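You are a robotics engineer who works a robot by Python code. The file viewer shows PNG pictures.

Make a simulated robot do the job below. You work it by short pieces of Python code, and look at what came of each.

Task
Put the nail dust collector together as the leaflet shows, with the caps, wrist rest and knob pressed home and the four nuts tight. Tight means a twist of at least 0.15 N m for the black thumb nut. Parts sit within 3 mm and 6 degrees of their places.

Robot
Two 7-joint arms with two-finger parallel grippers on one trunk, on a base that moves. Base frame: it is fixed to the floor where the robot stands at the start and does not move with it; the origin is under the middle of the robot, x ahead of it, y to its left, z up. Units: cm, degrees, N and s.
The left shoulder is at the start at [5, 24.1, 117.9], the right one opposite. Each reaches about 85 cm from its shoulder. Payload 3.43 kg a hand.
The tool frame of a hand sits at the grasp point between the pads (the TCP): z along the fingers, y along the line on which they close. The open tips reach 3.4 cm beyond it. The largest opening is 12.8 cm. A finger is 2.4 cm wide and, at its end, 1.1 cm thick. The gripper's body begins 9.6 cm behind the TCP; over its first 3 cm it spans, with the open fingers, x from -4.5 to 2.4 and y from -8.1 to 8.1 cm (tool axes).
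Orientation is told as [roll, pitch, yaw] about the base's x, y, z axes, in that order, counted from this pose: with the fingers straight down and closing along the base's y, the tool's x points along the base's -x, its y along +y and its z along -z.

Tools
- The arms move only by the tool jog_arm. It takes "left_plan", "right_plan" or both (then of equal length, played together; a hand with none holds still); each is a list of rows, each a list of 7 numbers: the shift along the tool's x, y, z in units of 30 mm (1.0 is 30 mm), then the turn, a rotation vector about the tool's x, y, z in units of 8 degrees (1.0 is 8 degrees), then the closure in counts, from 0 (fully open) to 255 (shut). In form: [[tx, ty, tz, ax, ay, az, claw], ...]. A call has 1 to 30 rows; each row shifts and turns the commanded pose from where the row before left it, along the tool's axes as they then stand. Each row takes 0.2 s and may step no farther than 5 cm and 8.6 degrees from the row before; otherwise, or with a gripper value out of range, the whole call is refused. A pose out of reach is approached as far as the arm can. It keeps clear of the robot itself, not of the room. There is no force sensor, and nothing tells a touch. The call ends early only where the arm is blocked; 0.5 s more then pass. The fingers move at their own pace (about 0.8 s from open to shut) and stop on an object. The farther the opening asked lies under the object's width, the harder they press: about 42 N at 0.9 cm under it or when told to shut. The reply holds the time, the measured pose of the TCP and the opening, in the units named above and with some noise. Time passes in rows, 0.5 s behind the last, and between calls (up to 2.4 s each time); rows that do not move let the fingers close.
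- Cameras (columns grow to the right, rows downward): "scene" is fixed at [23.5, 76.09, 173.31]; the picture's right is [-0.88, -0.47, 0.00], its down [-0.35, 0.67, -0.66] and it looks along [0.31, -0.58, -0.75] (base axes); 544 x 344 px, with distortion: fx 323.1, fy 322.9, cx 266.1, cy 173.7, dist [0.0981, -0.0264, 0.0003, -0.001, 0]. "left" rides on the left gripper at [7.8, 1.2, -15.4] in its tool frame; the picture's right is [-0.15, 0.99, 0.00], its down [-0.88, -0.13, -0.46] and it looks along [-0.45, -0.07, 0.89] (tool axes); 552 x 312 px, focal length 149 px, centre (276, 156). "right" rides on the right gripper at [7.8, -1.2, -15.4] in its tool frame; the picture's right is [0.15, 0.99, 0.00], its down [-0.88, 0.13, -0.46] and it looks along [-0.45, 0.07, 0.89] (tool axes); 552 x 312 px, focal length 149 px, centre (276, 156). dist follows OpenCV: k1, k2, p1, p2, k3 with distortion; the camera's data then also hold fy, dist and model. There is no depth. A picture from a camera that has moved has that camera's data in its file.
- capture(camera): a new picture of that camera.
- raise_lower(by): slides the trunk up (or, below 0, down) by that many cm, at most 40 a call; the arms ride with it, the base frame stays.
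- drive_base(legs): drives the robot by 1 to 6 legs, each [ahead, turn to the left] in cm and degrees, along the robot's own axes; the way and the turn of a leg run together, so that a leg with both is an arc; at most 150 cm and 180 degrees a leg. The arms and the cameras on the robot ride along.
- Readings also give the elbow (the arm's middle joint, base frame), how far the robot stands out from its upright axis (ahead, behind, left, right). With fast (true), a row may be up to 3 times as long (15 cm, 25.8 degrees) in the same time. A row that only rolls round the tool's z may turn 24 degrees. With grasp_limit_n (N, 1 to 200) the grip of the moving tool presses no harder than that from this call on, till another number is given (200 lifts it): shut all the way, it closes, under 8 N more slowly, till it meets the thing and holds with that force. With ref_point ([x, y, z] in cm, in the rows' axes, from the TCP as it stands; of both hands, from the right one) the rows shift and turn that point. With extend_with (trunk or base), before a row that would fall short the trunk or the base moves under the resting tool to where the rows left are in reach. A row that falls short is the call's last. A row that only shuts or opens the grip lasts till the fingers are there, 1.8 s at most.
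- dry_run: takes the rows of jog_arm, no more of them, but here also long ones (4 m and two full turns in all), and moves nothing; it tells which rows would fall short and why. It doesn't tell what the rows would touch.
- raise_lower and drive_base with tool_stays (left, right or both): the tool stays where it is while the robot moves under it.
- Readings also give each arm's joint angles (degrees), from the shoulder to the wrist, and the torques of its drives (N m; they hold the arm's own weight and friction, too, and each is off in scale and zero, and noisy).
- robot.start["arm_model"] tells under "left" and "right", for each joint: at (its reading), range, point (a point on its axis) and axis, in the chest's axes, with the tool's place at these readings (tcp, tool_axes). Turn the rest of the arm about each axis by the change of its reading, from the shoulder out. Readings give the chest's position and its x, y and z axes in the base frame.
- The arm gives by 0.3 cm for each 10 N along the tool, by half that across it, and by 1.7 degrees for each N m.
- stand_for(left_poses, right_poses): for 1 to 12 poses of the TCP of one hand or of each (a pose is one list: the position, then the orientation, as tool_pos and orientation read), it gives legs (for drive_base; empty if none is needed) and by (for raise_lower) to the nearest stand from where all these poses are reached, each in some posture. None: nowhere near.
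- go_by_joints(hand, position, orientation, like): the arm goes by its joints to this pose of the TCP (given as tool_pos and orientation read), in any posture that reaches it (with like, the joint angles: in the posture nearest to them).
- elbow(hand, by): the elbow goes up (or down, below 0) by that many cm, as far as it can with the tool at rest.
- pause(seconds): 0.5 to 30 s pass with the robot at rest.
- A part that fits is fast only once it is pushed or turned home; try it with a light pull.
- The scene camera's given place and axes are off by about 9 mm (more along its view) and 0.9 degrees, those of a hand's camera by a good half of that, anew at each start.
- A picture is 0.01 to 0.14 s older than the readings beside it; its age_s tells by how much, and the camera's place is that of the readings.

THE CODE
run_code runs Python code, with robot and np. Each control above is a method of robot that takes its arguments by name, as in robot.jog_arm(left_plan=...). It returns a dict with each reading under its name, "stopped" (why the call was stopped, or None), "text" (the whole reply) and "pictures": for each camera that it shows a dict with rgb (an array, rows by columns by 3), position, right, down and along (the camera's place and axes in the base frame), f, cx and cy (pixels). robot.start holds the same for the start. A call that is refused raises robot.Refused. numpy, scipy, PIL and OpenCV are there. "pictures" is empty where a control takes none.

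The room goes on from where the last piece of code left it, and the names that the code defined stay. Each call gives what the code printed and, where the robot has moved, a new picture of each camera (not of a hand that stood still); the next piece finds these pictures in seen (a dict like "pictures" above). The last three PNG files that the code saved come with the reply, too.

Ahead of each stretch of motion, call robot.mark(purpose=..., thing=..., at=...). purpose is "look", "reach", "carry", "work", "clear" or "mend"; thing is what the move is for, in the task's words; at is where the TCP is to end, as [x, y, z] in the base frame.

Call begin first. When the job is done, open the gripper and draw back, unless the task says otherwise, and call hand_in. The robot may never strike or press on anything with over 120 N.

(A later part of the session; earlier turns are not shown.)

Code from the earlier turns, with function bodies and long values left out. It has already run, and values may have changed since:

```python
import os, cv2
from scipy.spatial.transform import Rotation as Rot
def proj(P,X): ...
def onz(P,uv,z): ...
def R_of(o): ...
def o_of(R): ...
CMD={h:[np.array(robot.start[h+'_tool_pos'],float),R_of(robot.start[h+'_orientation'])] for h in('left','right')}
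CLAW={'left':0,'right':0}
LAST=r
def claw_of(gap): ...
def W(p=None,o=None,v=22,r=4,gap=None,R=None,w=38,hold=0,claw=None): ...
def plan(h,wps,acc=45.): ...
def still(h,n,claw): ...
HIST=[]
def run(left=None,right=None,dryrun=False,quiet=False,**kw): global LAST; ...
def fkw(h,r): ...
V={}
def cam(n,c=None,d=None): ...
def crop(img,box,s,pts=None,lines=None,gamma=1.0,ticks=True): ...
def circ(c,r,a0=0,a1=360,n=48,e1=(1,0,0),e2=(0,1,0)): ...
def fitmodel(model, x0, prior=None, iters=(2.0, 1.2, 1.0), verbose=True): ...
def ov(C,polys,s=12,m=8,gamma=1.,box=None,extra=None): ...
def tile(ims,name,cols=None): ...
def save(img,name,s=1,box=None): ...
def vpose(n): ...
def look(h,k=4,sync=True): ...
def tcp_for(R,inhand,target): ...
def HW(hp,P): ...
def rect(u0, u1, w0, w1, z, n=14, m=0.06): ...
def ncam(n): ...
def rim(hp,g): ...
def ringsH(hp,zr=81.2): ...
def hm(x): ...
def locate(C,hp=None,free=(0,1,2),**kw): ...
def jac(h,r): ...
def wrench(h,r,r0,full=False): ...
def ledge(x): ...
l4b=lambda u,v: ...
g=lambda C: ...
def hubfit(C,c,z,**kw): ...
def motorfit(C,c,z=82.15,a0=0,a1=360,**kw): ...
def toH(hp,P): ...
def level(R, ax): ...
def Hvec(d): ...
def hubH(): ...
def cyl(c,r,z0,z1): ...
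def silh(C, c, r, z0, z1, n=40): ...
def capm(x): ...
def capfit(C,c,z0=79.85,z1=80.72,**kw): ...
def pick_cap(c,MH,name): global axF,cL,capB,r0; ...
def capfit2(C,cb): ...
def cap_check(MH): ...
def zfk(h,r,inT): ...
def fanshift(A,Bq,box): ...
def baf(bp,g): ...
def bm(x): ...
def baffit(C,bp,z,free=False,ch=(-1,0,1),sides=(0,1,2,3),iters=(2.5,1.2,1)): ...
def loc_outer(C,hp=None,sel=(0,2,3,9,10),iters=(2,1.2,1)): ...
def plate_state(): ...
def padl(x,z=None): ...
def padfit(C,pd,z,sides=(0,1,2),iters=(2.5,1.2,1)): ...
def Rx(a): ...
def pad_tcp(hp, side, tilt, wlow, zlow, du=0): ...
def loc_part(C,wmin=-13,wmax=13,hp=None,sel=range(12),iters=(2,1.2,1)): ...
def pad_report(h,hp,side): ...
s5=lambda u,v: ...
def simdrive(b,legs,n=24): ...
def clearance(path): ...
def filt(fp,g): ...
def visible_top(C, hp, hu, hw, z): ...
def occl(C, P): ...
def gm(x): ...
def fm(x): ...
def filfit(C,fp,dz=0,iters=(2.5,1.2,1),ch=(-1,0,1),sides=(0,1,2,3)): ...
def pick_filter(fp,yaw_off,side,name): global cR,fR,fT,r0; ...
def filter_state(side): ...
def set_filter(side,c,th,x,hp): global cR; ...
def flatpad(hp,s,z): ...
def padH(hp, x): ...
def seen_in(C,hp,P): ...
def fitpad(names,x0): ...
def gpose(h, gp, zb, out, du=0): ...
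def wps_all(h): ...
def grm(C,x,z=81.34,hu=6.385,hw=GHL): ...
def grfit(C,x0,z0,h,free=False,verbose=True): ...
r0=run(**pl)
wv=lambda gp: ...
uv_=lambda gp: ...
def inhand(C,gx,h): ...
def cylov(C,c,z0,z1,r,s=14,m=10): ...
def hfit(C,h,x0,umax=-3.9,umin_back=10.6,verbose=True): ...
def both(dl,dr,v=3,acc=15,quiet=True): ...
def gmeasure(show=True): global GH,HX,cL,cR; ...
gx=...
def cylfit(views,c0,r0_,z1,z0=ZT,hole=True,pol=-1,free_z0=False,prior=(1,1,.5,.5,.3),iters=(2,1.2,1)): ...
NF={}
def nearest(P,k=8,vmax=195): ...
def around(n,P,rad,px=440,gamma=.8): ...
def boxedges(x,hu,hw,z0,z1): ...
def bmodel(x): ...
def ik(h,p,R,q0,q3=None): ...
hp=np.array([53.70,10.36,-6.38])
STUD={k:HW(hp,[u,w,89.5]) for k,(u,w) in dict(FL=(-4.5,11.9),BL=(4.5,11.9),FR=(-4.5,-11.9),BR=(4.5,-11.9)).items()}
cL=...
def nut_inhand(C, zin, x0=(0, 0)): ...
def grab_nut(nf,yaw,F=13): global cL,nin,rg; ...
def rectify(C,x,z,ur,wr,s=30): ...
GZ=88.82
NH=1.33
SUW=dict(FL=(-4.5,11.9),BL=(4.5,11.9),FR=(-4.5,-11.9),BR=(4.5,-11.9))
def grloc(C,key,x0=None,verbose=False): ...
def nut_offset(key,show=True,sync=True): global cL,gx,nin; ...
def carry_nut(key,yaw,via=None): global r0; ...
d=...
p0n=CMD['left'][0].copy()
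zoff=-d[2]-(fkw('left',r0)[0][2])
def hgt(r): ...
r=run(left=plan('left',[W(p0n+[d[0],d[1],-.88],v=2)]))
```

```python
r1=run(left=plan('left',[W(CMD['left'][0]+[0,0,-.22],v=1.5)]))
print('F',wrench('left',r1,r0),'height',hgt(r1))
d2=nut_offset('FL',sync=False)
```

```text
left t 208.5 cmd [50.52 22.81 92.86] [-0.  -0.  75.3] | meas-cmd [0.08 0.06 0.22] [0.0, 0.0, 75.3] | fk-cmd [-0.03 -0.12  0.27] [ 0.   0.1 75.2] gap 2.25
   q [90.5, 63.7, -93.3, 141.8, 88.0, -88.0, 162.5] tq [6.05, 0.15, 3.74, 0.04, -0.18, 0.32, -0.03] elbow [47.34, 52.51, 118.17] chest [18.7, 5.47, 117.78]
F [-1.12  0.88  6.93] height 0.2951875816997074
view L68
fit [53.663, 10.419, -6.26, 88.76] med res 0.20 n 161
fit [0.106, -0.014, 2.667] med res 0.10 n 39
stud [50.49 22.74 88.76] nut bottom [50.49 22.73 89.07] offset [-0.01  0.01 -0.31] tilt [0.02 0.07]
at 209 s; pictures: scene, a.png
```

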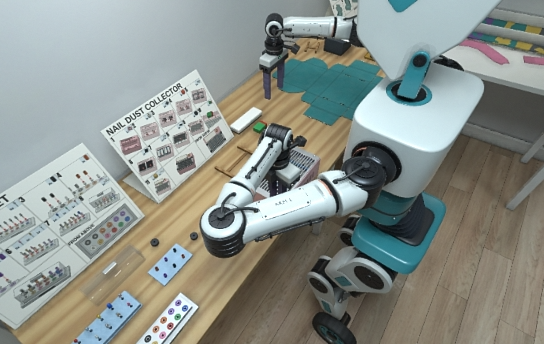

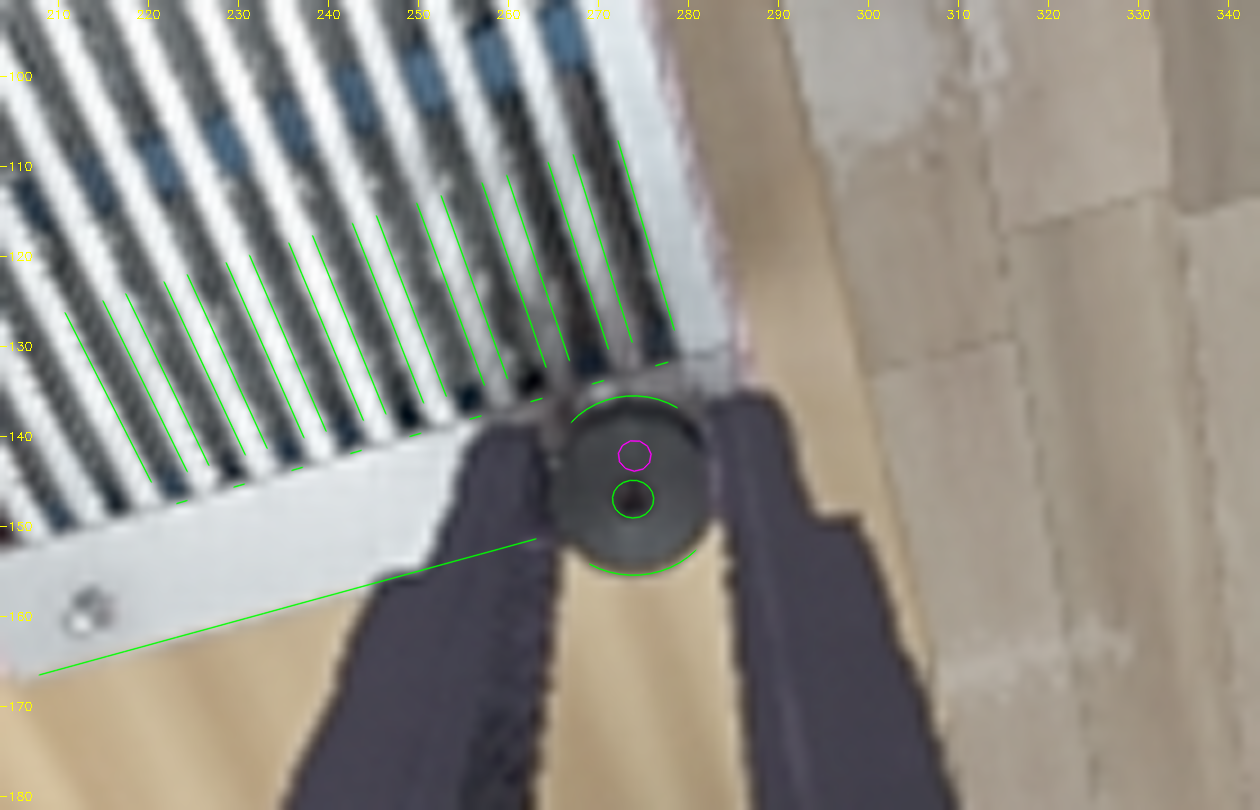

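```python
def spin(deg,ref=(0,0,0),claw=255,rate=23.5,h='left',ease=True):
    # deg>0: clockwise seen from above
    global LAST
    n=int(np.ceil(abs(deg)/rate));st=[deg/n]*n
    if ease and abs(deg)>60:
        n=int(np.ceil(abs(deg)/rate+1));w_=np.ones(n);w_[0]=w_[-1]=.5;st=list(w_/w_.sum()*deg)
    rows=[[0,0,0,0,0,float(a)/8,int(round(claw))] for a in st]
    kw={} if not np.any(ref) else dict(ref_point=[float(v) for v in ref])
    r=robot.jog_arm(**{h+'_plan':rows},**kw);LAST=r
    p,R=CMD[h];c_=p+R@np.array(ref,float);R2=R@Rot.from_euler('z',deg,degrees=True).as_matrix();CMD[h]=[c_-R2@np.array(ref,float),R2];CLAW[h]=claw
    if r['stopped']: print('STOPPED',r['stopped'],r['text'])
    HIST.append((({k:(CMD[k][0].copy(),CMD[k][1].copy()) for k in CMD}),r,[h]))
    pf,Rf=fkw(h,r);lag=Rot.from_matrix(Rf.T@CMD[h][1]).as_rotvec(degrees=True)[2]
    print('t',r['time'] if 'time' in r else '','j7',r[h+'_joint angles'][6],'tq7',r[h+'_joint torques'][6],'lag %.1f'%lag,'gap',r[h+'_finger_gap'],'height %.2f'%hgt(r),'F',wrench(h,r,r0),'fk-cmd',pf-CMD[h][0])
    return r
robot.mark(purpose='work',thing='first black nut',at=CMD['left'][0].tolist())
r=spin(150,ref=(.1,0,0));print(r['text'])
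cL=look('left',sync=False);gx,L=grloc(cL,'FL',verbose=True);nin2,L2=nut_inhand(cL,nin[2],[.1,0])
save(ov(cL,L+L2,s=9,box=(204,95,344,185),gamma=.6),'a.png')
```

```text
t  j7 13.3 tq7 -0.04 lag 0.0 gap 2.25 height 0.25 F [0.58 1.7  5.46] fk-cmd [ 0.05 -0.04  0.23]
clock: 210.5
left_tool_pos: [50.55, 22.62, 93.14]
left_orientation: [0.2, -0.3, -74.6]
left_finger_gap: 2.25
left_joint angles: [89.8, 63.2, -93.5, 141.9, 86.8, -87.7, 13.3]
left_joint torques: [6.05, -0.08, 3.79, 0.74, 0.21, 0.5, -0.04]
left_elbow: [47.36, 52.54, 117.91]
right_tool_pos: [75.45, -22.05, 97.33]
right_orientation: [0.1, -0.2, -6.2]
right_finger_gap: 8.01
right_joint angles: [94.4, 21.6, -93.1, 56.3, -85.8, 90.9, -148.4]
right_joint torques: [16.62, 0.35, 5.44, -0.42, -0.01, 0.09, 0.08]
right_elbow: [47.37, -33.12, 120.28]
left joints allow a turn about the tool's z of: [180.0, -160.0]
trunk travel left (down, up): [-35.0, 5.1]
robot x, y, heading: [18.78, 5.67, -9.1]
stands out: [65.0, 28.0, 56.7, 40.0]
chest position: [18.78, 5.57, 118.11]
chest axes: [[0.9872, -0.1593, 0.0002], [0.1593, 0.9872, 0.0], [-0.0002, 0.0001, 1.0]]
view L69
fit [53.478, 10.384, -7.251, 88.843] med res 0.10 n 47
fit [0.101, -0.015, 2.666] med res 0.15 n 46
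at 210 s; pictures: scene, left, a.png
```

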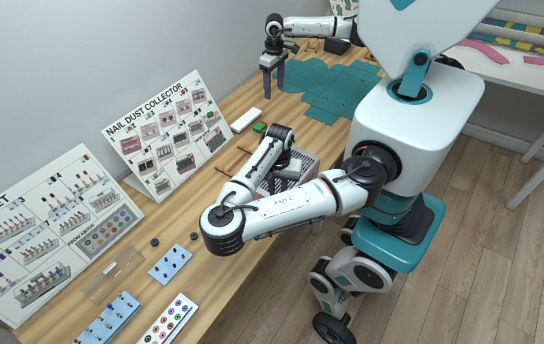

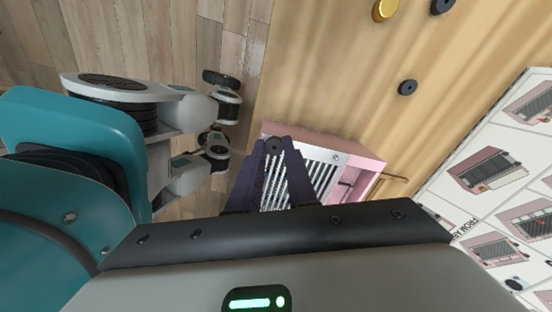

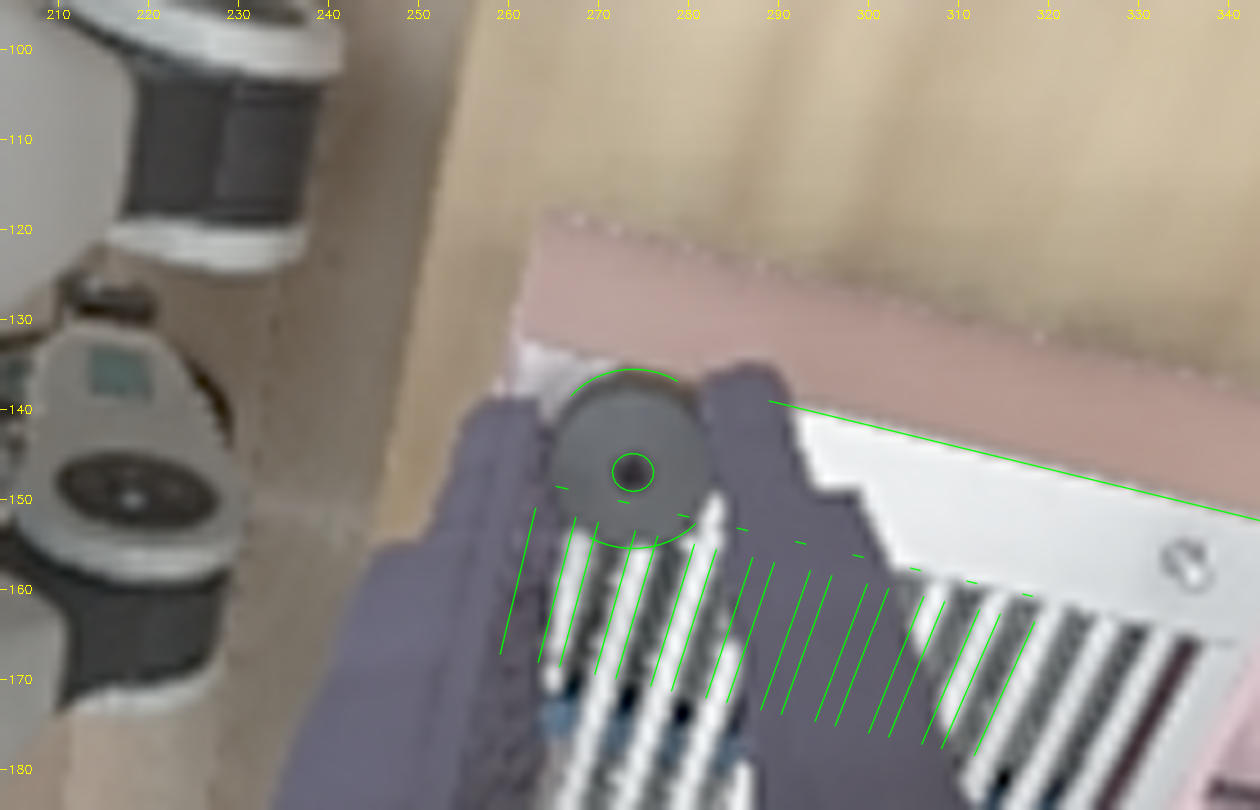

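```python
r=spin(178,ref=(.1,0,0))
cL=look('left',sync=False);gx,L=grloc(cL,'FL',verbose=True);nin2,L2=nut_inhand(cL,nin[2],[.1,0])
p,R=vpose(cL['name']);print('nut top over grille',(p+R@nin2)[2]-gx[3])
tile([crop(cam(n)['rgb'],(258,128,292,162),17,gamma=.5) for n in('L68','L69',cL['name'])],'a.png')
```

```text
t  j7 -164.9 tq7 -0.06 lag -0.1 gap 2.25 height 0.17 F [0.98 1.96 8.04] fk-cmd [0.09 0.08 0.15]
view L70
fit [53.559, 10.367, -6.999, 88.855] med res 0.10 n 176
fit [0.083, -0.041, 2.666] med res 0.12 n 41
nut top over grille 1.4552950170711796
at 213 s; pictures: scene, left, a.png
```

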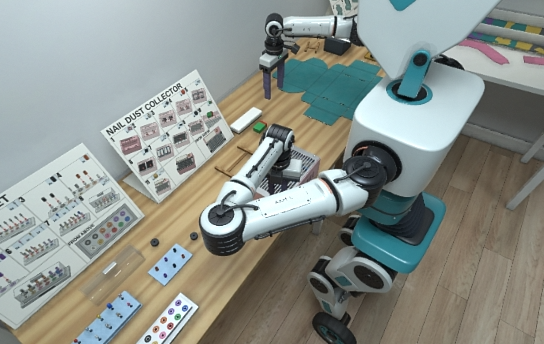

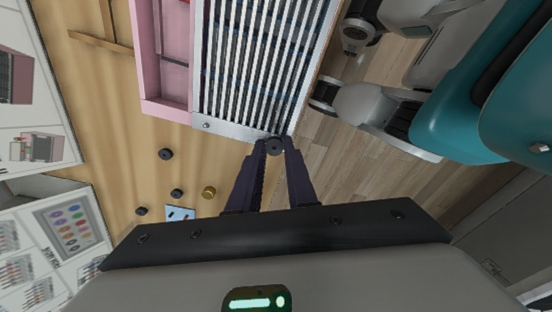

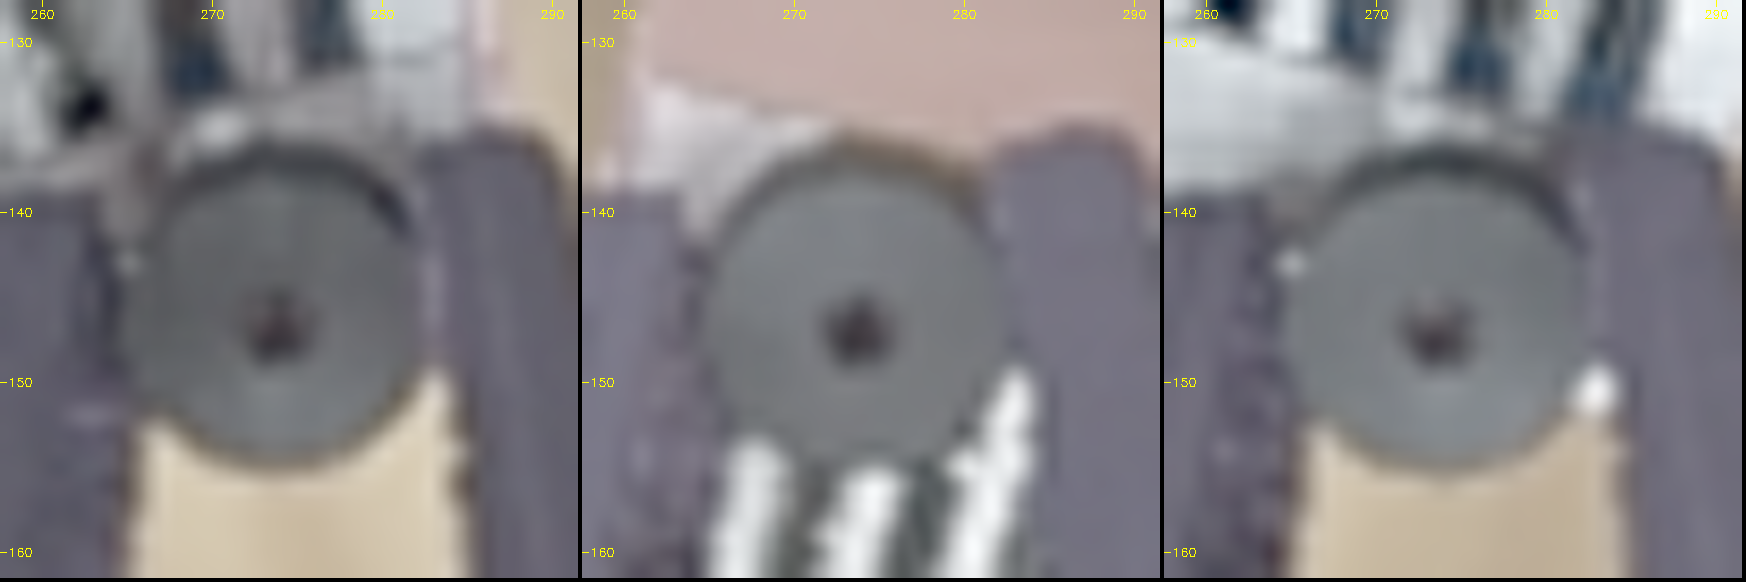

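```python
def regrip(deg,ref=(0,0,0),F=13,gap=3.6):
    run(left=still('left',1,claw_of(gap)),quiet=True)
    spin(-deg,ref=ref,claw=claw_of(gap))
    r=run(left=still('left',1,255),quiet=True,grasp_limit_n=F);print('gap',r['left_finger_gap']);return r
regrip(330,ref=(.09,0,0))
r=spin(210,ref=(.09,0,0))
def state(key='FL'):
    global cL,gx,hp
    cL=look('left',sync=False);gx,L=grloc(cL,key,verbose=True);nin2,L2=nut_inhand(cL,nin[2],[.1,0]);return gx
state()
save(crop(cL['rgb'],(238,118,312,172),12,gamma=.5),'a.png')
```

```text
t  j7 165.0 tq7 -0.07 lag 0.2 gap 3.57 height 0.08 F [ 0.51 -0.77 -1.73] fk-cmd [ 0.02 -0.02  0.05]
gap 2.39
t  j7 -44.8 tq7 0.02 lag -0.3 gap 2.39 height 0.04 F [ 1.6   1.4  -1.58] fk-cmd [ 0.02 -0.05  0.02]
view L71
fit [53.64, 10.432, -6.435, 88.931] med res 0.10 n 110
fit [0.066, -0.022, 2.666] med res 0.09 n 32
at 221 s; pictures: scene, left, a.png
```

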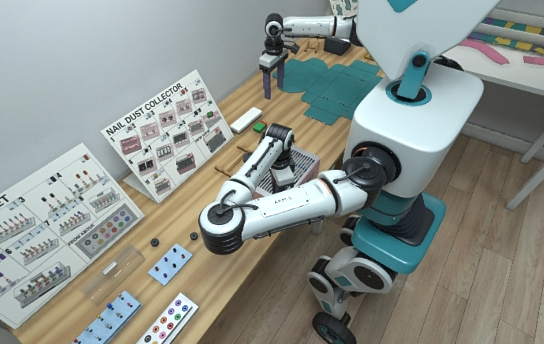

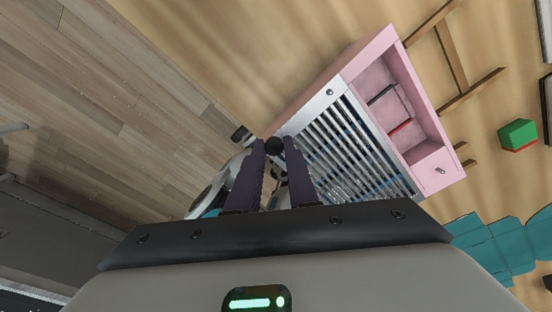

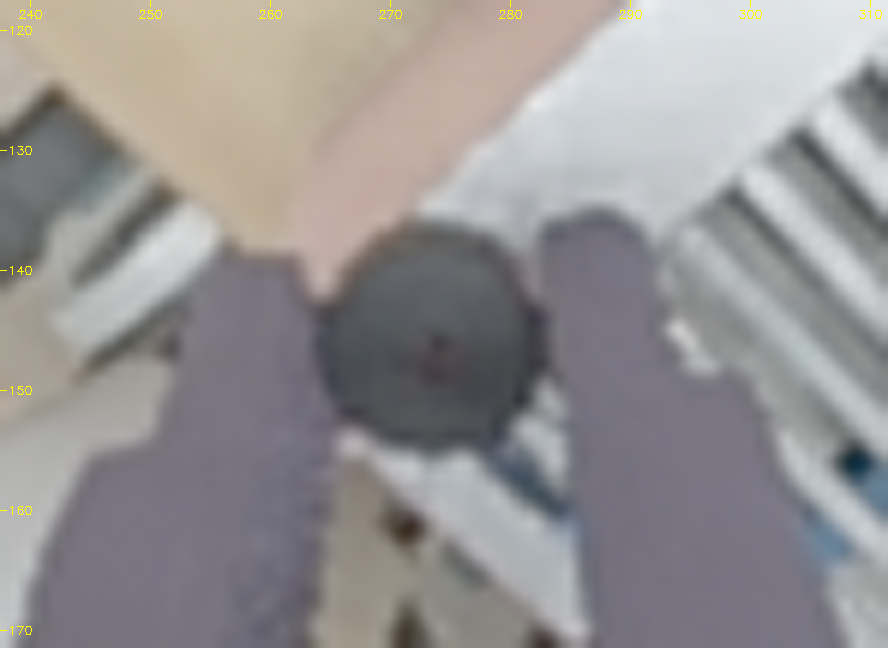

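```python
r=spin(120,ref=(.07,0,0))
state()
save(crop(cL['rgb'],(238,118,312,172),12,gamma=.5),'a.png')
```

```text
t  j7 -164.9 tq7 0.09 lag 0.0 gap 2.39 height 0.06 F [ 2.4   1.32 -0.83] fk-cmd [0.03 0.05 0.03]
view L72
fit [53.663, 10.417, -6.27, 88.838] med res 0.11 n 175
fit [0.052, -0.025, 2.666] med res 0.20 n 47
at 223 s; pictures: scene, left, a.png
```

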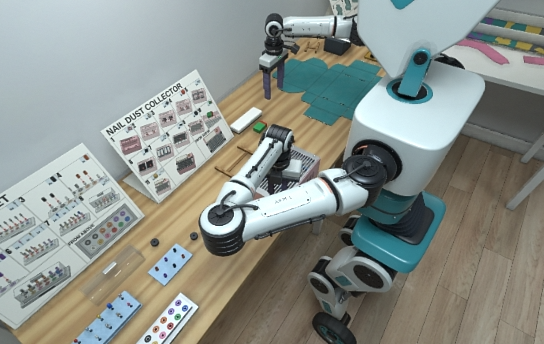

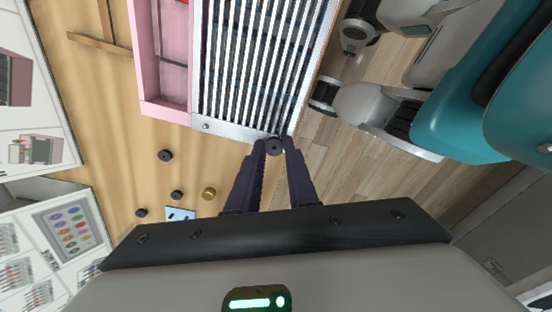

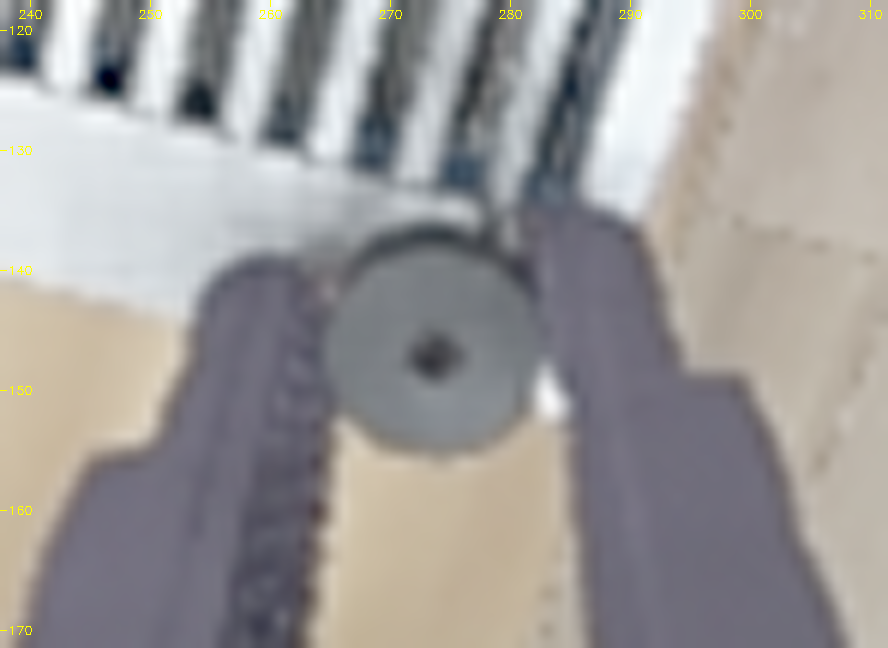

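```python
def nut_h(n,key='FL',x0=None):
    C=cam(n);gx,L=grloc(C,key,x0=x0);p,R=vpose(n)
    e1,e2=R[:,0],-R[:,1];Cg=g(C)
    def model(x):
        c_=p+R@[x[0],x[1],2.667]
        return [(Cg,circ(c_,x[2],135,225,16,e1=e1,e2=e2),dict(minmag=3)),(Cg,circ(c_,x[2],-35,35,16,e1=e1,e2=e2),dict(minmag=2,pol=1)),(Cg,circ(c_,.27,n=20,e1=e1,e2=e2),dict(minmag=3,pol=-1))]
    x=fitmodel(model,[.1,0,1.2],prior=[1,1,.05],iters=(1.5,1,1),verbose=False);c_=p+R@[x[0],x[1],2.667]
    sp=HW(gx,list(SUW[key])+[gx[3]]);dr=c_-C['position'];t=((sp-C['position'])[:2]@dr[:2])/(dr[:2]@dr[:2]);q=C['position']+t*dr
    print(n,'yaw %.0f'%o_of(R)[2],'inhand',x,'grille',gx,'nut top over grille %.3f'%(q[2]-gx[3]),'side miss',(q-sp)[:2])
for n in('L66','L67','L68','L69','L70','L71','L72'): nut_h(n)
tile([crop(cam(n)['rgb'],(255,124,295,162),20,gamma=.5) for n in('L70','L72')],'a.png')
```

```text
L66 yaw 75 inhand [0.18 0.01 1.18] grille [53.71 10.32 -5.95 88.82] nut top over grille 2.632 side miss [ 0.03 -0.01]
L67 yaw 75 inhand [ 0.11 -0.    1.19] grille [53.72 10.45 -6.11 88.75] nut top over grille 1.651 side miss [-0.  0.]
L68 yaw 75 inhand [ 0.1  -0.02  1.19] grille [53.68 10.41 -6.16 88.77] nut top over grille 1.662 side miss [ 0.02 -0.01]
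L69 yaw -75 inhand [ 0.08 -0.01  1.2 ] grille [53.48 10.4  -7.22 88.91] nut top over grille 1.740 side miss [0.03 0.  ]
L70 yaw 107 inhand [ 0.08 -0.03  1.21] grille [53.55 10.37 -7.03 88.86] nut top over grille 1.503 side miss [0.01 0.  ]
L71 yaw -133 inhand [0.02 0.02 1.15] grille [53.64 10.42 -6.41 88.89] nut top over grille 1.582 side miss [ 0.07 -0.09]
L72 yaw 107 inhand [ 0.05 -0.02  1.21] grille [53.66 10.42 -6.3  88.85] nut top over grille 1.437 side miss [0.01 0.  ]
at 223 s; pictures: a.png
```

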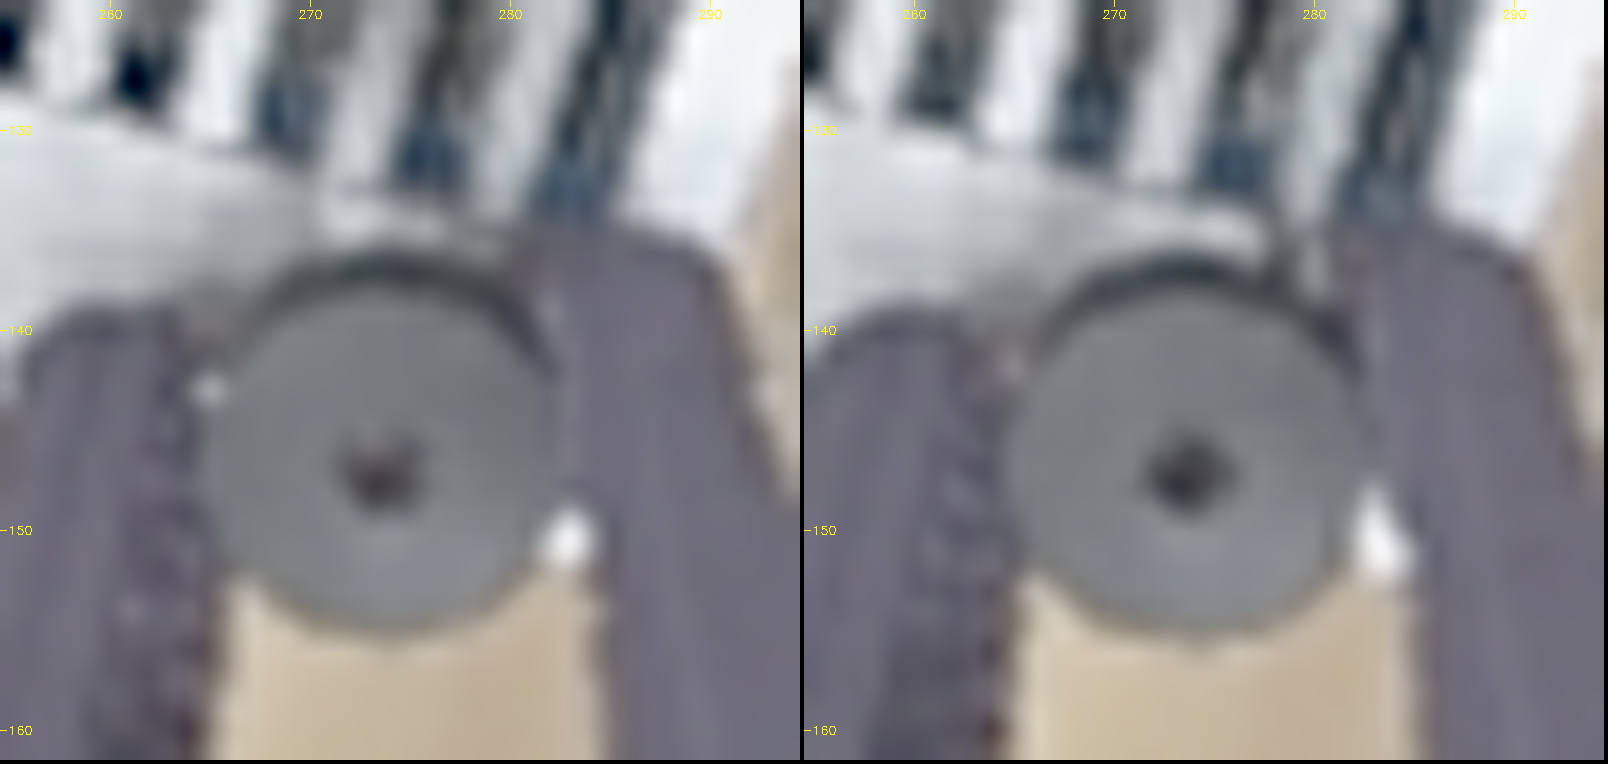

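```python
A_=cv2.cvtColor(cam('L70')['rgb'],cv2.COLOR_RGB2GRAY);B_=cv2.cvtColor(cam('L72')['rgb'],cv2.COLOR_RGB2GRAY)
pts=dict(nut1=(166,154),knob=(209,192),nut3=(177,193),hstand=(100,42),leaflet=(80,160),hcornerBL=(143,110),BLstud=(206,125),baycorner=(160,97),contact=(175,62),red=(178,3),robotwheel=(318,95))
P0=np.array(list(pts.values()),np.float32)[:,None];P1,st_,_=cv2.calcOpticalFlowPyrLK(A_,B_,P0,None,winSize=(15,15),maxLevel=1)
for (k,p_),q_ in zip(pts.items(),P1[:,0]):
    z={'hcornerBL':88.5,'BLstud':89.2,'baycorner':88.5,'contact':85,'red':85}.get(k,80.7)
    print(k,(q_-p_).round(2),'world shift',(onz(cam('L72'),q_,z)-onz(cam('L70'),p_,z))[:2])
print(o_of(vpose('L70')[1]),o_of(vpose('L72')[1]),vpose('L70')[0],vpose('L72')[0])
for i in range(-9,0):
    r_=HIST[i][1];print(r_['clock'],r_['left_finger_gap'],r_['left_joint angles'][6],r_['left_joint torques'],r_['left_orientation'])
```

```text
nut1 [-0.28  1.28] world shift [-0.19  0.24]
knob [0.08 0.99] world shift [-0.27  0.13]
nut3 [-0.04  1.31] world shift [-0.29  0.23]
hstand [-1.35  1.42] world shift [0.02 0.32]
leaflet [-0.55  2.29] world shift [-0.23  0.52]
hcornerBL [-0.99  1.47] world shift [-0.03  0.23]
BLstud [-0.49  0.85] world shift [-0.04  0.11]
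baycorner [-0.72  1.16] world shift [-0.04  0.18]
contact [-1.28  0.99] world shift [0.06 0.19]
red [-3.32  0.04] world shift [0.29 0.14]
robotwheel [-0.22  0.08] world shift [ 0.   -0.04]
[ -0.48   0.24 107.11] [ -0.22   0.34 107.38] [50.48 22.82 92.98] [50.45 22.84 92.86]
208.1 2.29 162.6 [7.89, 0.2, 4.93, 0.2, -0.19, 0.26, -0.06] [0.0, 0.0, 75.3]
208.5 2.25 162.5 [6.05, 0.15, 3.74, 0.04, -0.18, 0.32, -0.03] [0.0, 0.0, 75.3]
210.5 2.25 13.3 [6.05, -0.08, 3.79, 0.74, 0.21, 0.5, -0.04] [0.2, -0.3, -74.6]
212.6 2.25 -164.9 [5.39, -0.44, 3.15, 0.96, 0.3, 0.54, -0.06] [-0.4, 0.2, 107.1]
213.3 3.57 -165.3 [7.45, 0.19, 4.84, 0.06, 0.07, 0.1, 0.07] [-0.1, 0.3, 106.9]
217.0 3.57 165.0 [8.17, -0.44, 4.51, 0.69, 0.16, -0.11, -0.07] [-0.1, 0.0, 77.5]
218.3 2.39 165.0 [8.12, -0.36, 4.79, 0.48, 0.04, -0.06, -0.02] [0.0, 0.0, 77.5]
220.8 2.39 -44.8 [7.7, -1.42, 4.87, 0.75, 0.48, 0.36, 0.02] [-0.1, 0.1, -133.0]
222.6 2.39 -164.9 [7.41, -1.06, 4.4, 1.23, 0.64, 0.36, 0.09] [-0.2, 0.3, 107.4]
at 223 s; pictures: none, as the robot has not moved
```

```python
def harmonics(n,c,r=1.2,a0=0,a1=360,e1=(1,0,0),e2=(0,1,0),Ns=range(6,21),pol=-1):
    C=cam(n);a=np.radians(np.arange(a0,a1,2.));rr=np.linspace(r-.3,r+.3,61)
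    P=np.array(c)[None,None]+rr[None,:,None]*(np.cos(a)[:,None,None]*np.array(e1)+np.sin(a)[:,None,None]*np.array(e2))
    uv=proj(C,P.reshape(-1,3)).reshape(len(a),len(rr),2).astype(np.float32)
    I=cv2.remap(C['rgb'].astype(np.float32).mean(2),uv[...,0],uv[...,1],cv2.INTER_CUBIC);D_=np.clip(np.gradient(I,axis=1)*-pol,0,None)**2
    rad=(D_*rr).sum(1)/D_.sum(1);out={}
    for N in Ns:
        A=np.column_stack([np.ones_like(a),np.cos(a),np.sin(a),np.cos(2*a),np.sin(2*a),np.cos(N*a),np.sin(N*a)]);co=np.linalg.lstsq(A,rad,rcond=None)[0];out[N]=(round(float(np.hypot(*co[-2:])),3),round(float(np.degrees(np.arctan2(co[-1],co[-2]))/N),1))
    return rad.mean().round(3),out
for n,k in(('L29',2),('L28',2),('L30',1),('L28',1)): print(n,k,harmonics(n,[NF[k][0],NF[k][1],81.18]))
```

```text
L29 2 (np.float64(1.24), {6: (0.003, -27.8), 7: (0.005, 18.0), 8: (0.003, 2.2), 9: (0.001, -4.2), 10: (0.003, -11.0), 11: (0.002, 5.1), 12: (0.013, 2.2), 13: (0.001, 9.7), 14: (0.003, -10.0), 15: (0.004, 8.4), 16: (0.002, 4.9), 17: (0.002, -1.3), 18: (0.001, -7.3), 19: (0.003, -3.8), 20: (0.004, 7.7)})
L28 2 (np.float64(1.245), {6: (0.004, 6.9), 7: (0.001, -20.5), 8: (0.003, 6.2), 9: (0.003, -1.4), 10: (0.001, 5.0), 11: (0.005, -3.2), 12: (0.02, 1.6), 13: (0.01, -8.0), 14: (0.002, -3.7), 15: (0.002, -6.9), 16: (0.007, -0.8), 17: (0.004, -2.5), 18: (0.007, -0.2), 19: (0.004, -5.9), 20: (0.005, -1.9)})
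L30 1 (np.float64(1.262), {6: (0.002, 7.2), 7: (0.003, 1.2), 8: (0.003, 18.0), 9: (0.003, 11.9), 10: (0.003, 0.1), 11: (0.008, 7.5), 12: (0.011, 8.3), 13: (0.002, -9.3), 14: (0.003, 6.4), 15: (0.002, -6.7), 16: (0.001, 3.3), 17: (0.003, 8.2), 18: (0.002, -1.9), 19: (0.003, -1.6), 20: (0.004, 3.3)})
L28 1 (np.float64(1.258), {6: (0.009, 4.9), 7: (0.003, -23.4), 8: (0.004, 20.5), 9: (0.004, 9.5), 10: (0.008, 1.8), 11: (0.006, 12.1), 12: (0.006, 6.4), 13: (0.008, -3.1), 14: (0.004, 2.6), 15: (0.004, -9.5), 16: (0.004, -3.1), 17: (0.003, -5.9), 18: (0.004, -2.9), 19: (0.003, 0.4), 20: (0.004, -4.4)})
at 223 s; pictures: none, as the robot has not moved
```

```python
GQ=claw_of(2.05)
def regrip(deg,ref=(0,0,0),gap=3.6,dz=0):
    run(left=still('left',1,claw_of(gap)),quiet=True)
    spin(-deg,ref=ref,claw=claw_of(gap))
    r=run(left=still('left',1,GQ),quiet=True,grasp_limit_n=200);print('gap',r['left_finger_gap'],'tq7',r['left_joint torques'][6]);return r
regrip(330,ref=(.07,0,0))
r=spin(135,ref=(.07,0,0),claw=GQ)
state();nut_h(cL['name'])
save(crop(cL['rgb'],(238,118,312,172),12,gamma=.5),'a.png')
```

```text
t  j7 165.5 tq7 -0.03 lag 0.1 gap 3.62 height -0.00 F [-0.42 -0.46 -0.43] fk-cmd [ 0.07 -0.17 -0.03]
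gap 2.4 tq7 -0.07
t  j7 29.6 tq7 -0.05 lag -0.3 gap 2.4 height -0.06 F [ 2.06  1.26 -0.75] fk-cmd [ 0.03  0.21 -0.08]
view L73
fit [53.677, 10.343, -6.512, 88.758] med res 0.10 n 46
fit [-0.112, -0.038, 2.667] med res 0.10 n 40
L73 yaw -58 inhand [-0.12 -0.03  1.18] grille [53.69 10.35 -6.51 88.73] nut top over grille 1.514 side miss [-0.01 -0.01]
at 229 s; pictures: scene, left, a.png
```

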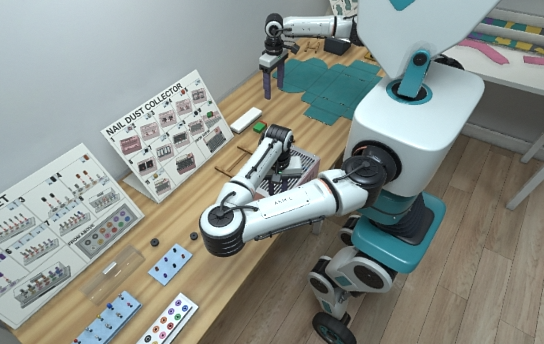

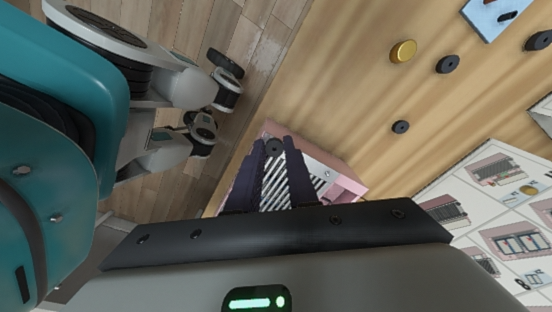

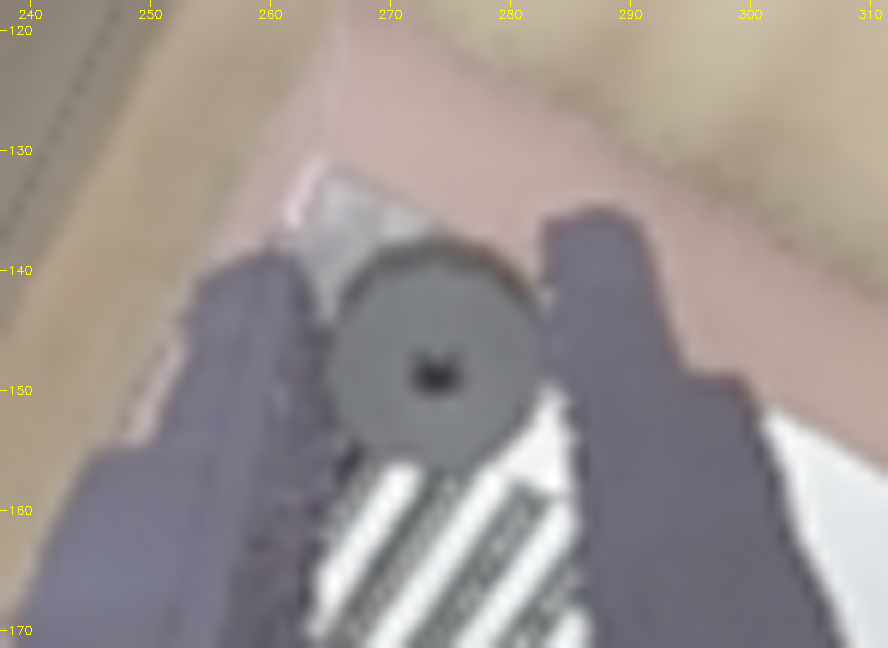

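```python
def phase(n,x=None,zin=2.667,arcs=((125,235),),show=False,C=None,pose=None):
    C=C or cam(n);p,R=pose or vpose(n);e1,e2=R[:,0],-R[:,1]
    if x is None:
        x=fitmodel(lambda x:[(g(C),circ(p+R@[x[0],x[1],zin],1.2,135,225,16,e1=e1,e2=e2),dict(minmag=3)),(g(C),circ(p+R@[x[0],x[1],zin],.27,n=20,e1=e1,e2=e2),dict(minmag=3,pol=-1))],[0,0],prior=[1,1],iters=(2,1,1),verbose=False)
    c=p+R@[x[0],x[1],zin];res=[]
    img=(C['rgbf'] if 'rgbf' in C else C['rgb'].astype(np.float32)).mean(2)
    for a0,a1,dz in((128,232,0),(-42,42,.93)):
        a=np.radians(np.arange(a0,a1,2.));rr=np.linspace(.95,1.5,56)
        P=(c+R[:,2]*dz)[None,None]+rr[None,:,None]*(np.cos(a)[:,None,None]*e1+np.sin(a)[:,None,None]*e2)
        uv=proj(C,P.reshape(-1,3)).reshape(len(a),len(rr),2).astype(np.float32)
        I=cv2.remap(img,uv[...,0],uv[...,1],cv2.INTER_CUBIC);D_=np.clip(np.gradient(I,axis=1),0,None)**2+1e-6
        rad=(D_*rr).sum(1)/D_.sum(1);t=a-a.mean()
        A=np.column_stack([np.ones_like(a),t,t*t,t**3,np.cos(12*a),np.sin(12*a)]);co=np.linalg.lstsq(A,rad,rcond=None)[0];rs=np.std(rad-A@co)
        ph=np.degrees(np.arctan2(co[-1],co[-2]))/12;yaw=np.degrees(np.arctan2(e1[1],e1[0]))
        res.append('amp %.3f res %.3f corner in hand %.1f world %.1f'%(np.hypot(*co[-2:]),rs,ph%30,(ph+yaw)%30))
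    print(n,'yaw %.1f'%o_of(R)[2],x,' | '.join(res))
for n in['L65','L66','L67','L68','L69','L70','L71','L72','L73']: phase(n)
tile([crop(cam(n)['rgb'],(260,132,288,160),20,gamma=.5) for n in('L65','L68','L70','L71','L72','L73')],'a.png',3)
```

```text
L65 yaw 74.8 [ 0.19 -0.05] amp 0.022 res 0.014 corner in hand 22.8 world 7.6 | amp 0.016 res 0.006 corner in hand 19.3 world 4.1
L66 yaw 75.3 [0.19 0.  ] amp 0.019 res 0.012 corner in hand 19.1 world 4.4 | amp 0.013 res 0.006 corner in hand 19.5 world 4.8
L67 yaw 75.3 [ 0.12 -0.03] amp 0.001 res 0.007 corner in hand 28.6 world 14.0 | amp 0.011 res 0.026 corner in hand 12.8 world 28.2
L68 yaw 75.3 [ 0.12 -0.04] amp 0.001 res 0.007 corner in hand 24.9 world 10.2 | amp 0.012 res 0.029 corner in hand 10.9 world 26.2
L69 yaw -74.6 [ 0.09 -0.01] amp 0.037 res 0.081 corner in hand 6.7 world 22.1 | amp 0.012 res 0.010 corner in hand 25.0 world 10.4
L70 yaw 107.1 [ 0.08 -0.04] amp 0.009 res 0.013 corner in hand 27.7 world 14.8 | amp 0.016 res 0.014 corner in hand 23.2 world 10.3
L71 yaw -133.0 [0.06 0.01] amp 0.025 res 0.021 corner in hand 18.5 world 5.5 | amp 0.002 res 0.012 corner in hand 9.0 world 26.0
L72 yaw 107.4 [ 0.05 -0.02] amp 0.018 res 0.013 corner in hand 23.8 world 11.2 | amp 0.023 res 0.039 corner in hand 24.4 world 11.8
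L73 yaw -57.9 [-0.1  -0.03] amp 0.021 res 0.071 corner in hand 21.2 world 23.3 | amp 0.022 res 0.006 corner in hand 21.5 world 23.6
at 229 s; pictures: a.png
```

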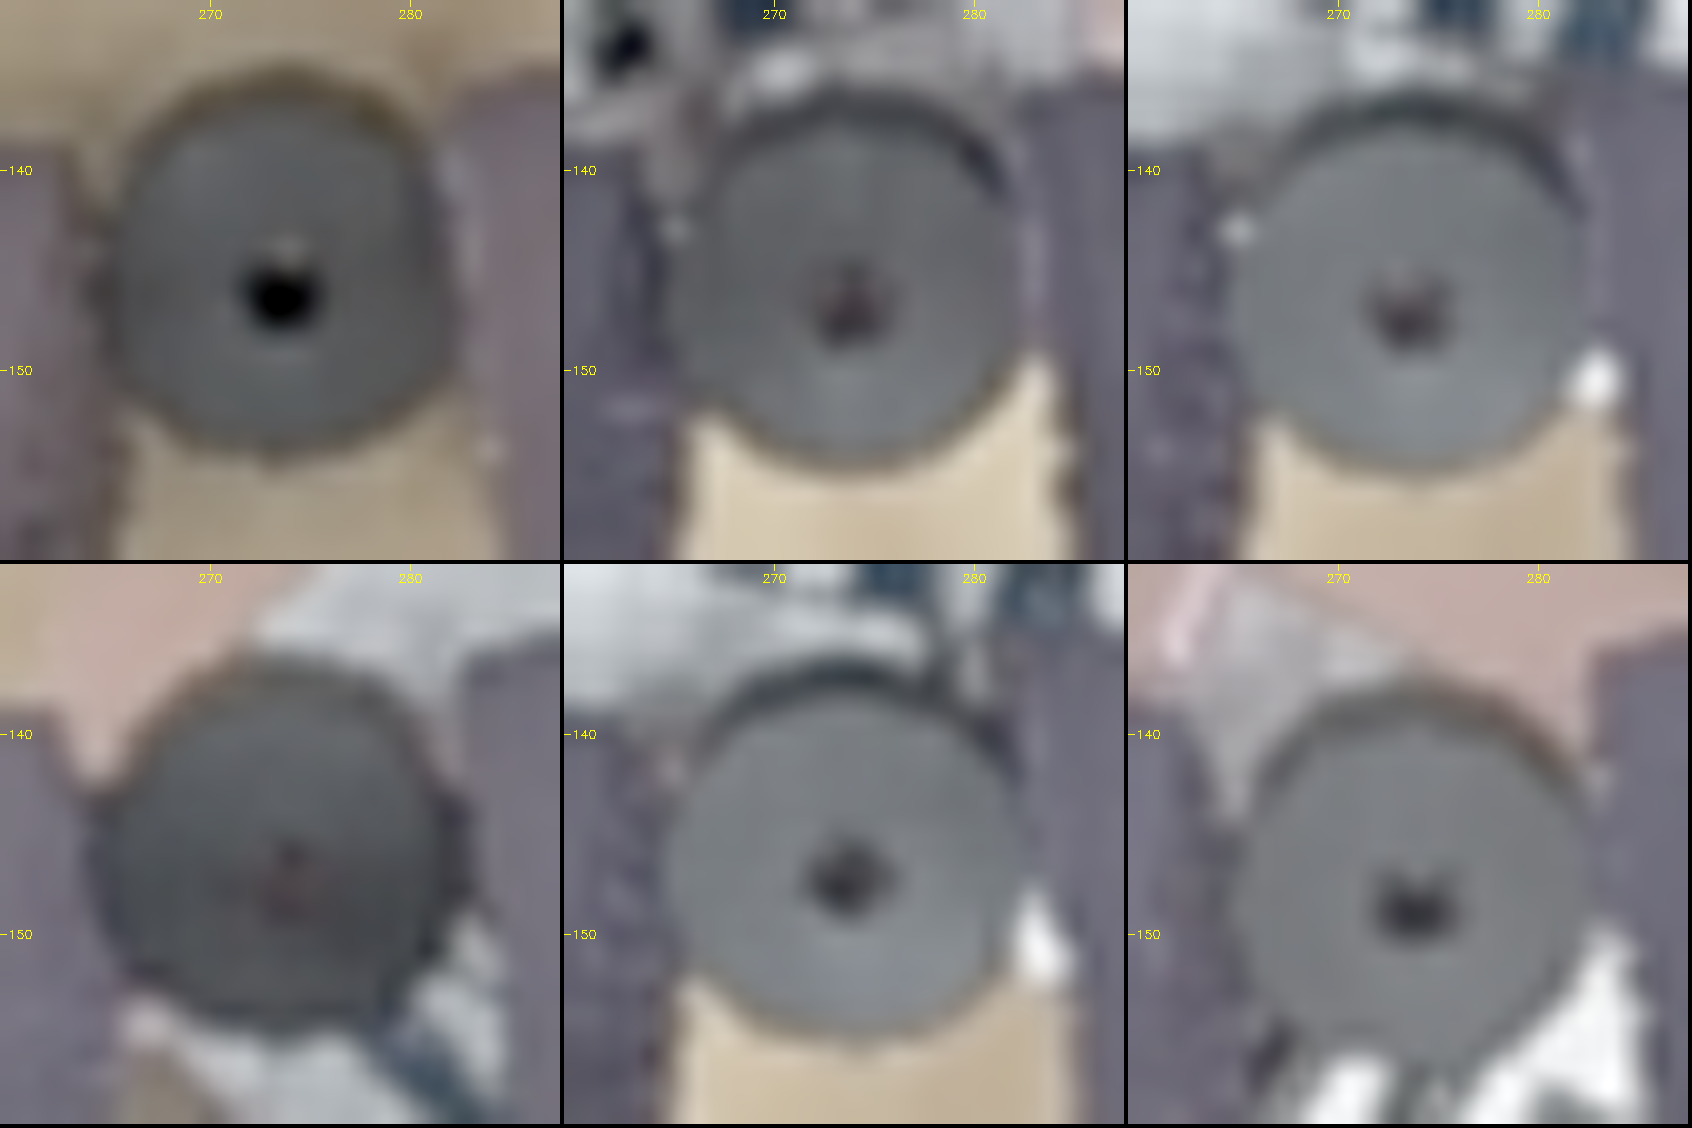

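```python
def state(key='FL',k=8):
    global cL,gx
    cL=look('left',k=k,sync=False);nut_h(cL['name'],key);phase(cL['name'],C=dict(cL,rgbf=V[cL['name']]['P']['rgbf']))
    save(crop(cL['rgb'],(238,118,312,172),12,gamma=.5),'a.png')
r=spin(105,ref=(0,0,0),claw=GQ);print(r['left_joint torques'])
state()
```

```text
t  j7 -74.5 tq7 0.0 lag 0.1 gap 2.4 height -0.11 F [ 2.23  0.6  -3.61] fk-cmd [ 0.14  0.04 -0.14]
[7.8, -0.94, 5.25, 1.4, 0.55, 0.17, 0.0]
view L74
L74 yaw -163 inhand [0.07 0.02 1.37] grille [53.53 10.32 -6.74 88.77] nut top over grille 0.971 side miss [ 0.   -0.03]
L74 yaw -162.6 [-0.12 -0.03] amp 0.043 res 0.018 corner in hand 21.6 world 9.0 | amp 0.006 res 0.010 corner in hand 25.1 world 12.6
at 231 s; pictures: scene, left, a.png
```

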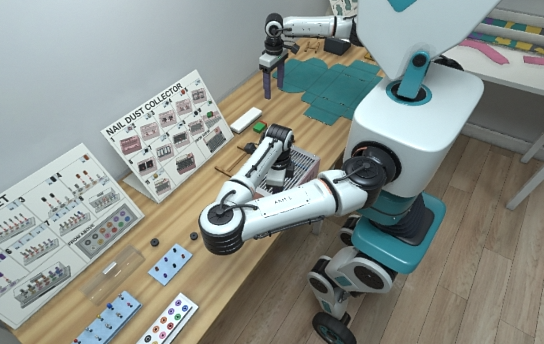

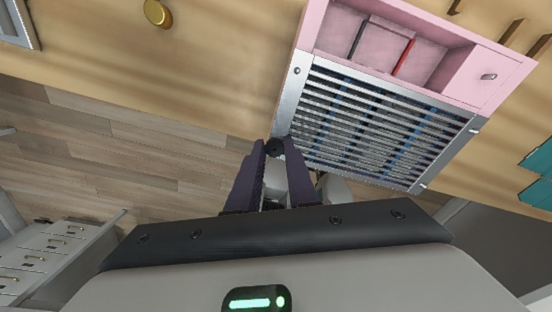

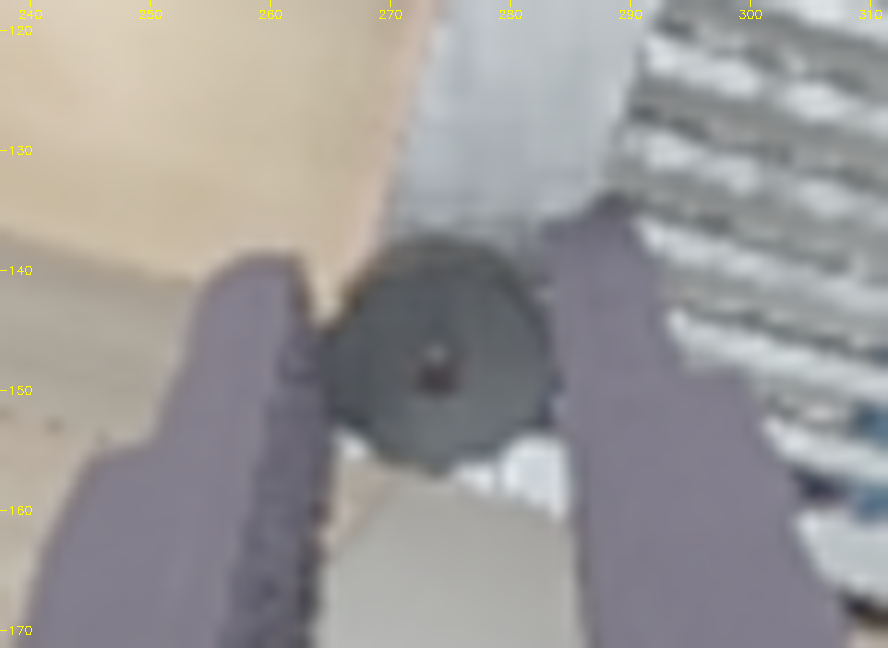

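```python
r=spin(88,ref=(0,0,0),claw=GQ);print(r['left_joint torques'])
state()
```

```text
t  j7 -162.8 tq7 -0.04 lag -0.2 gap 2.4 height -0.11 F [ 0.3  -0.63 -5.03] fk-cmd [-0.01 -0.07 -0.13]
[8.38, 0.59, 5.95, 0.67, 0.12, -0.04, -0.04]
view L75
L75 yaw 109 inhand [-0.13 -0.03  1.22] grille [53.53 10.29 -6.97 88.87] nut top over grille 1.374 side miss [0.02 0.  ]
L75 yaw 109.2 [-0.16 -0.03] amp 0.016 res 0.018 corner in hand 21.6 world 10.9 | amp 0.009 res 0.015 corner in hand 0.0 world 19.3
at 232 s; pictures: scene, left, a.png
```

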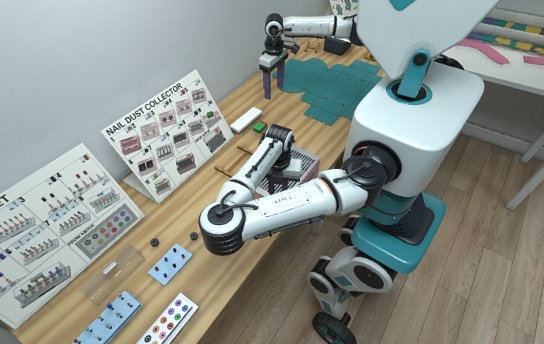

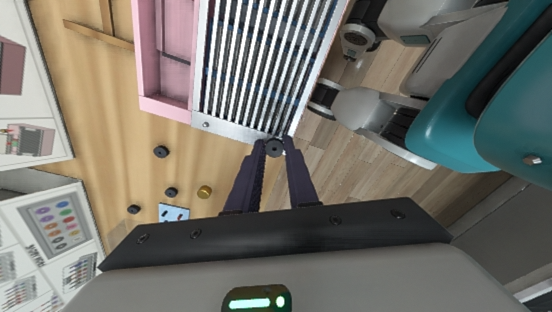

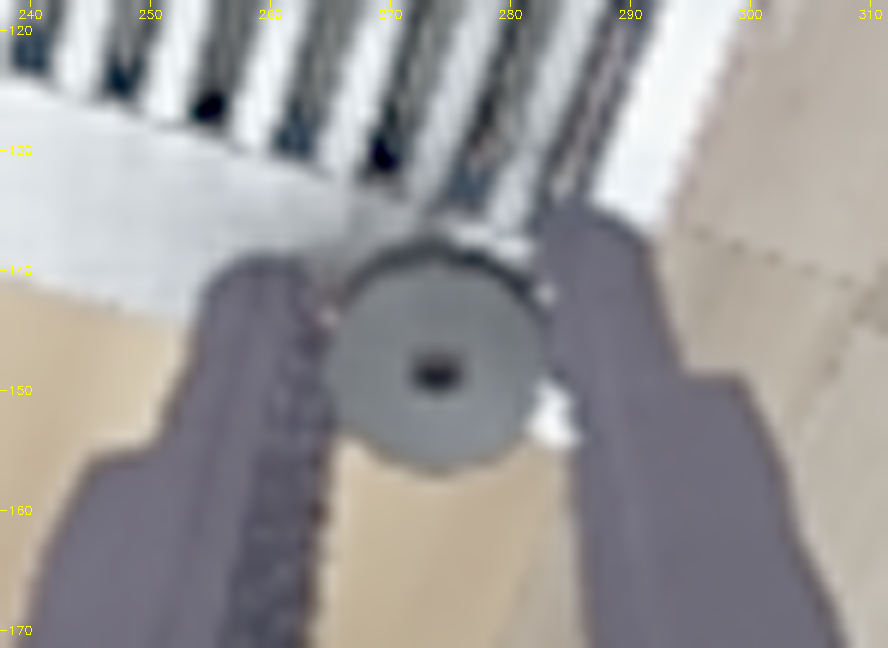

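```python
regrip(330,ref=(0,0,0))
r=spin(135,ref=(0,0,0),claw=GQ);print(r['left_joint torques'])
state()
```

```text
t  j7 167.3 tq7 0.02 lag 0.0 gap 3.59 height -0.00 F [ 0.28 -0.51 -0.7 ] fk-cmd [-0.01 -0.08 -0.03]
gap 2.26 tq7 -0.05
t  j7 32.5 tq7 -0.1 lag 0.0 gap 2.27 height -0.02 F [-2.16  2.37 -5.11] fk-cmd [ 0.02 -0.05 -0.05]
[9.9, -0.74, 6.08, 0.39, -0.49, 0.67, -0.1]
view L76
L76 yaw -56 inhand [-0.08 -0.03  1.19] grille [53.51 10.27 -7.08 88.78] nut top over grille 1.541 side miss [-0.05 -0.02]
L76 yaw -55.7 [-0.07 -0.03] amp 0.016 res 0.041 corner in hand 21.5 world 25.8 | amp 0.007 res 0.008 corner in hand 19.8 world 24.1
at 239 s; pictures: scene, left, a.png
```

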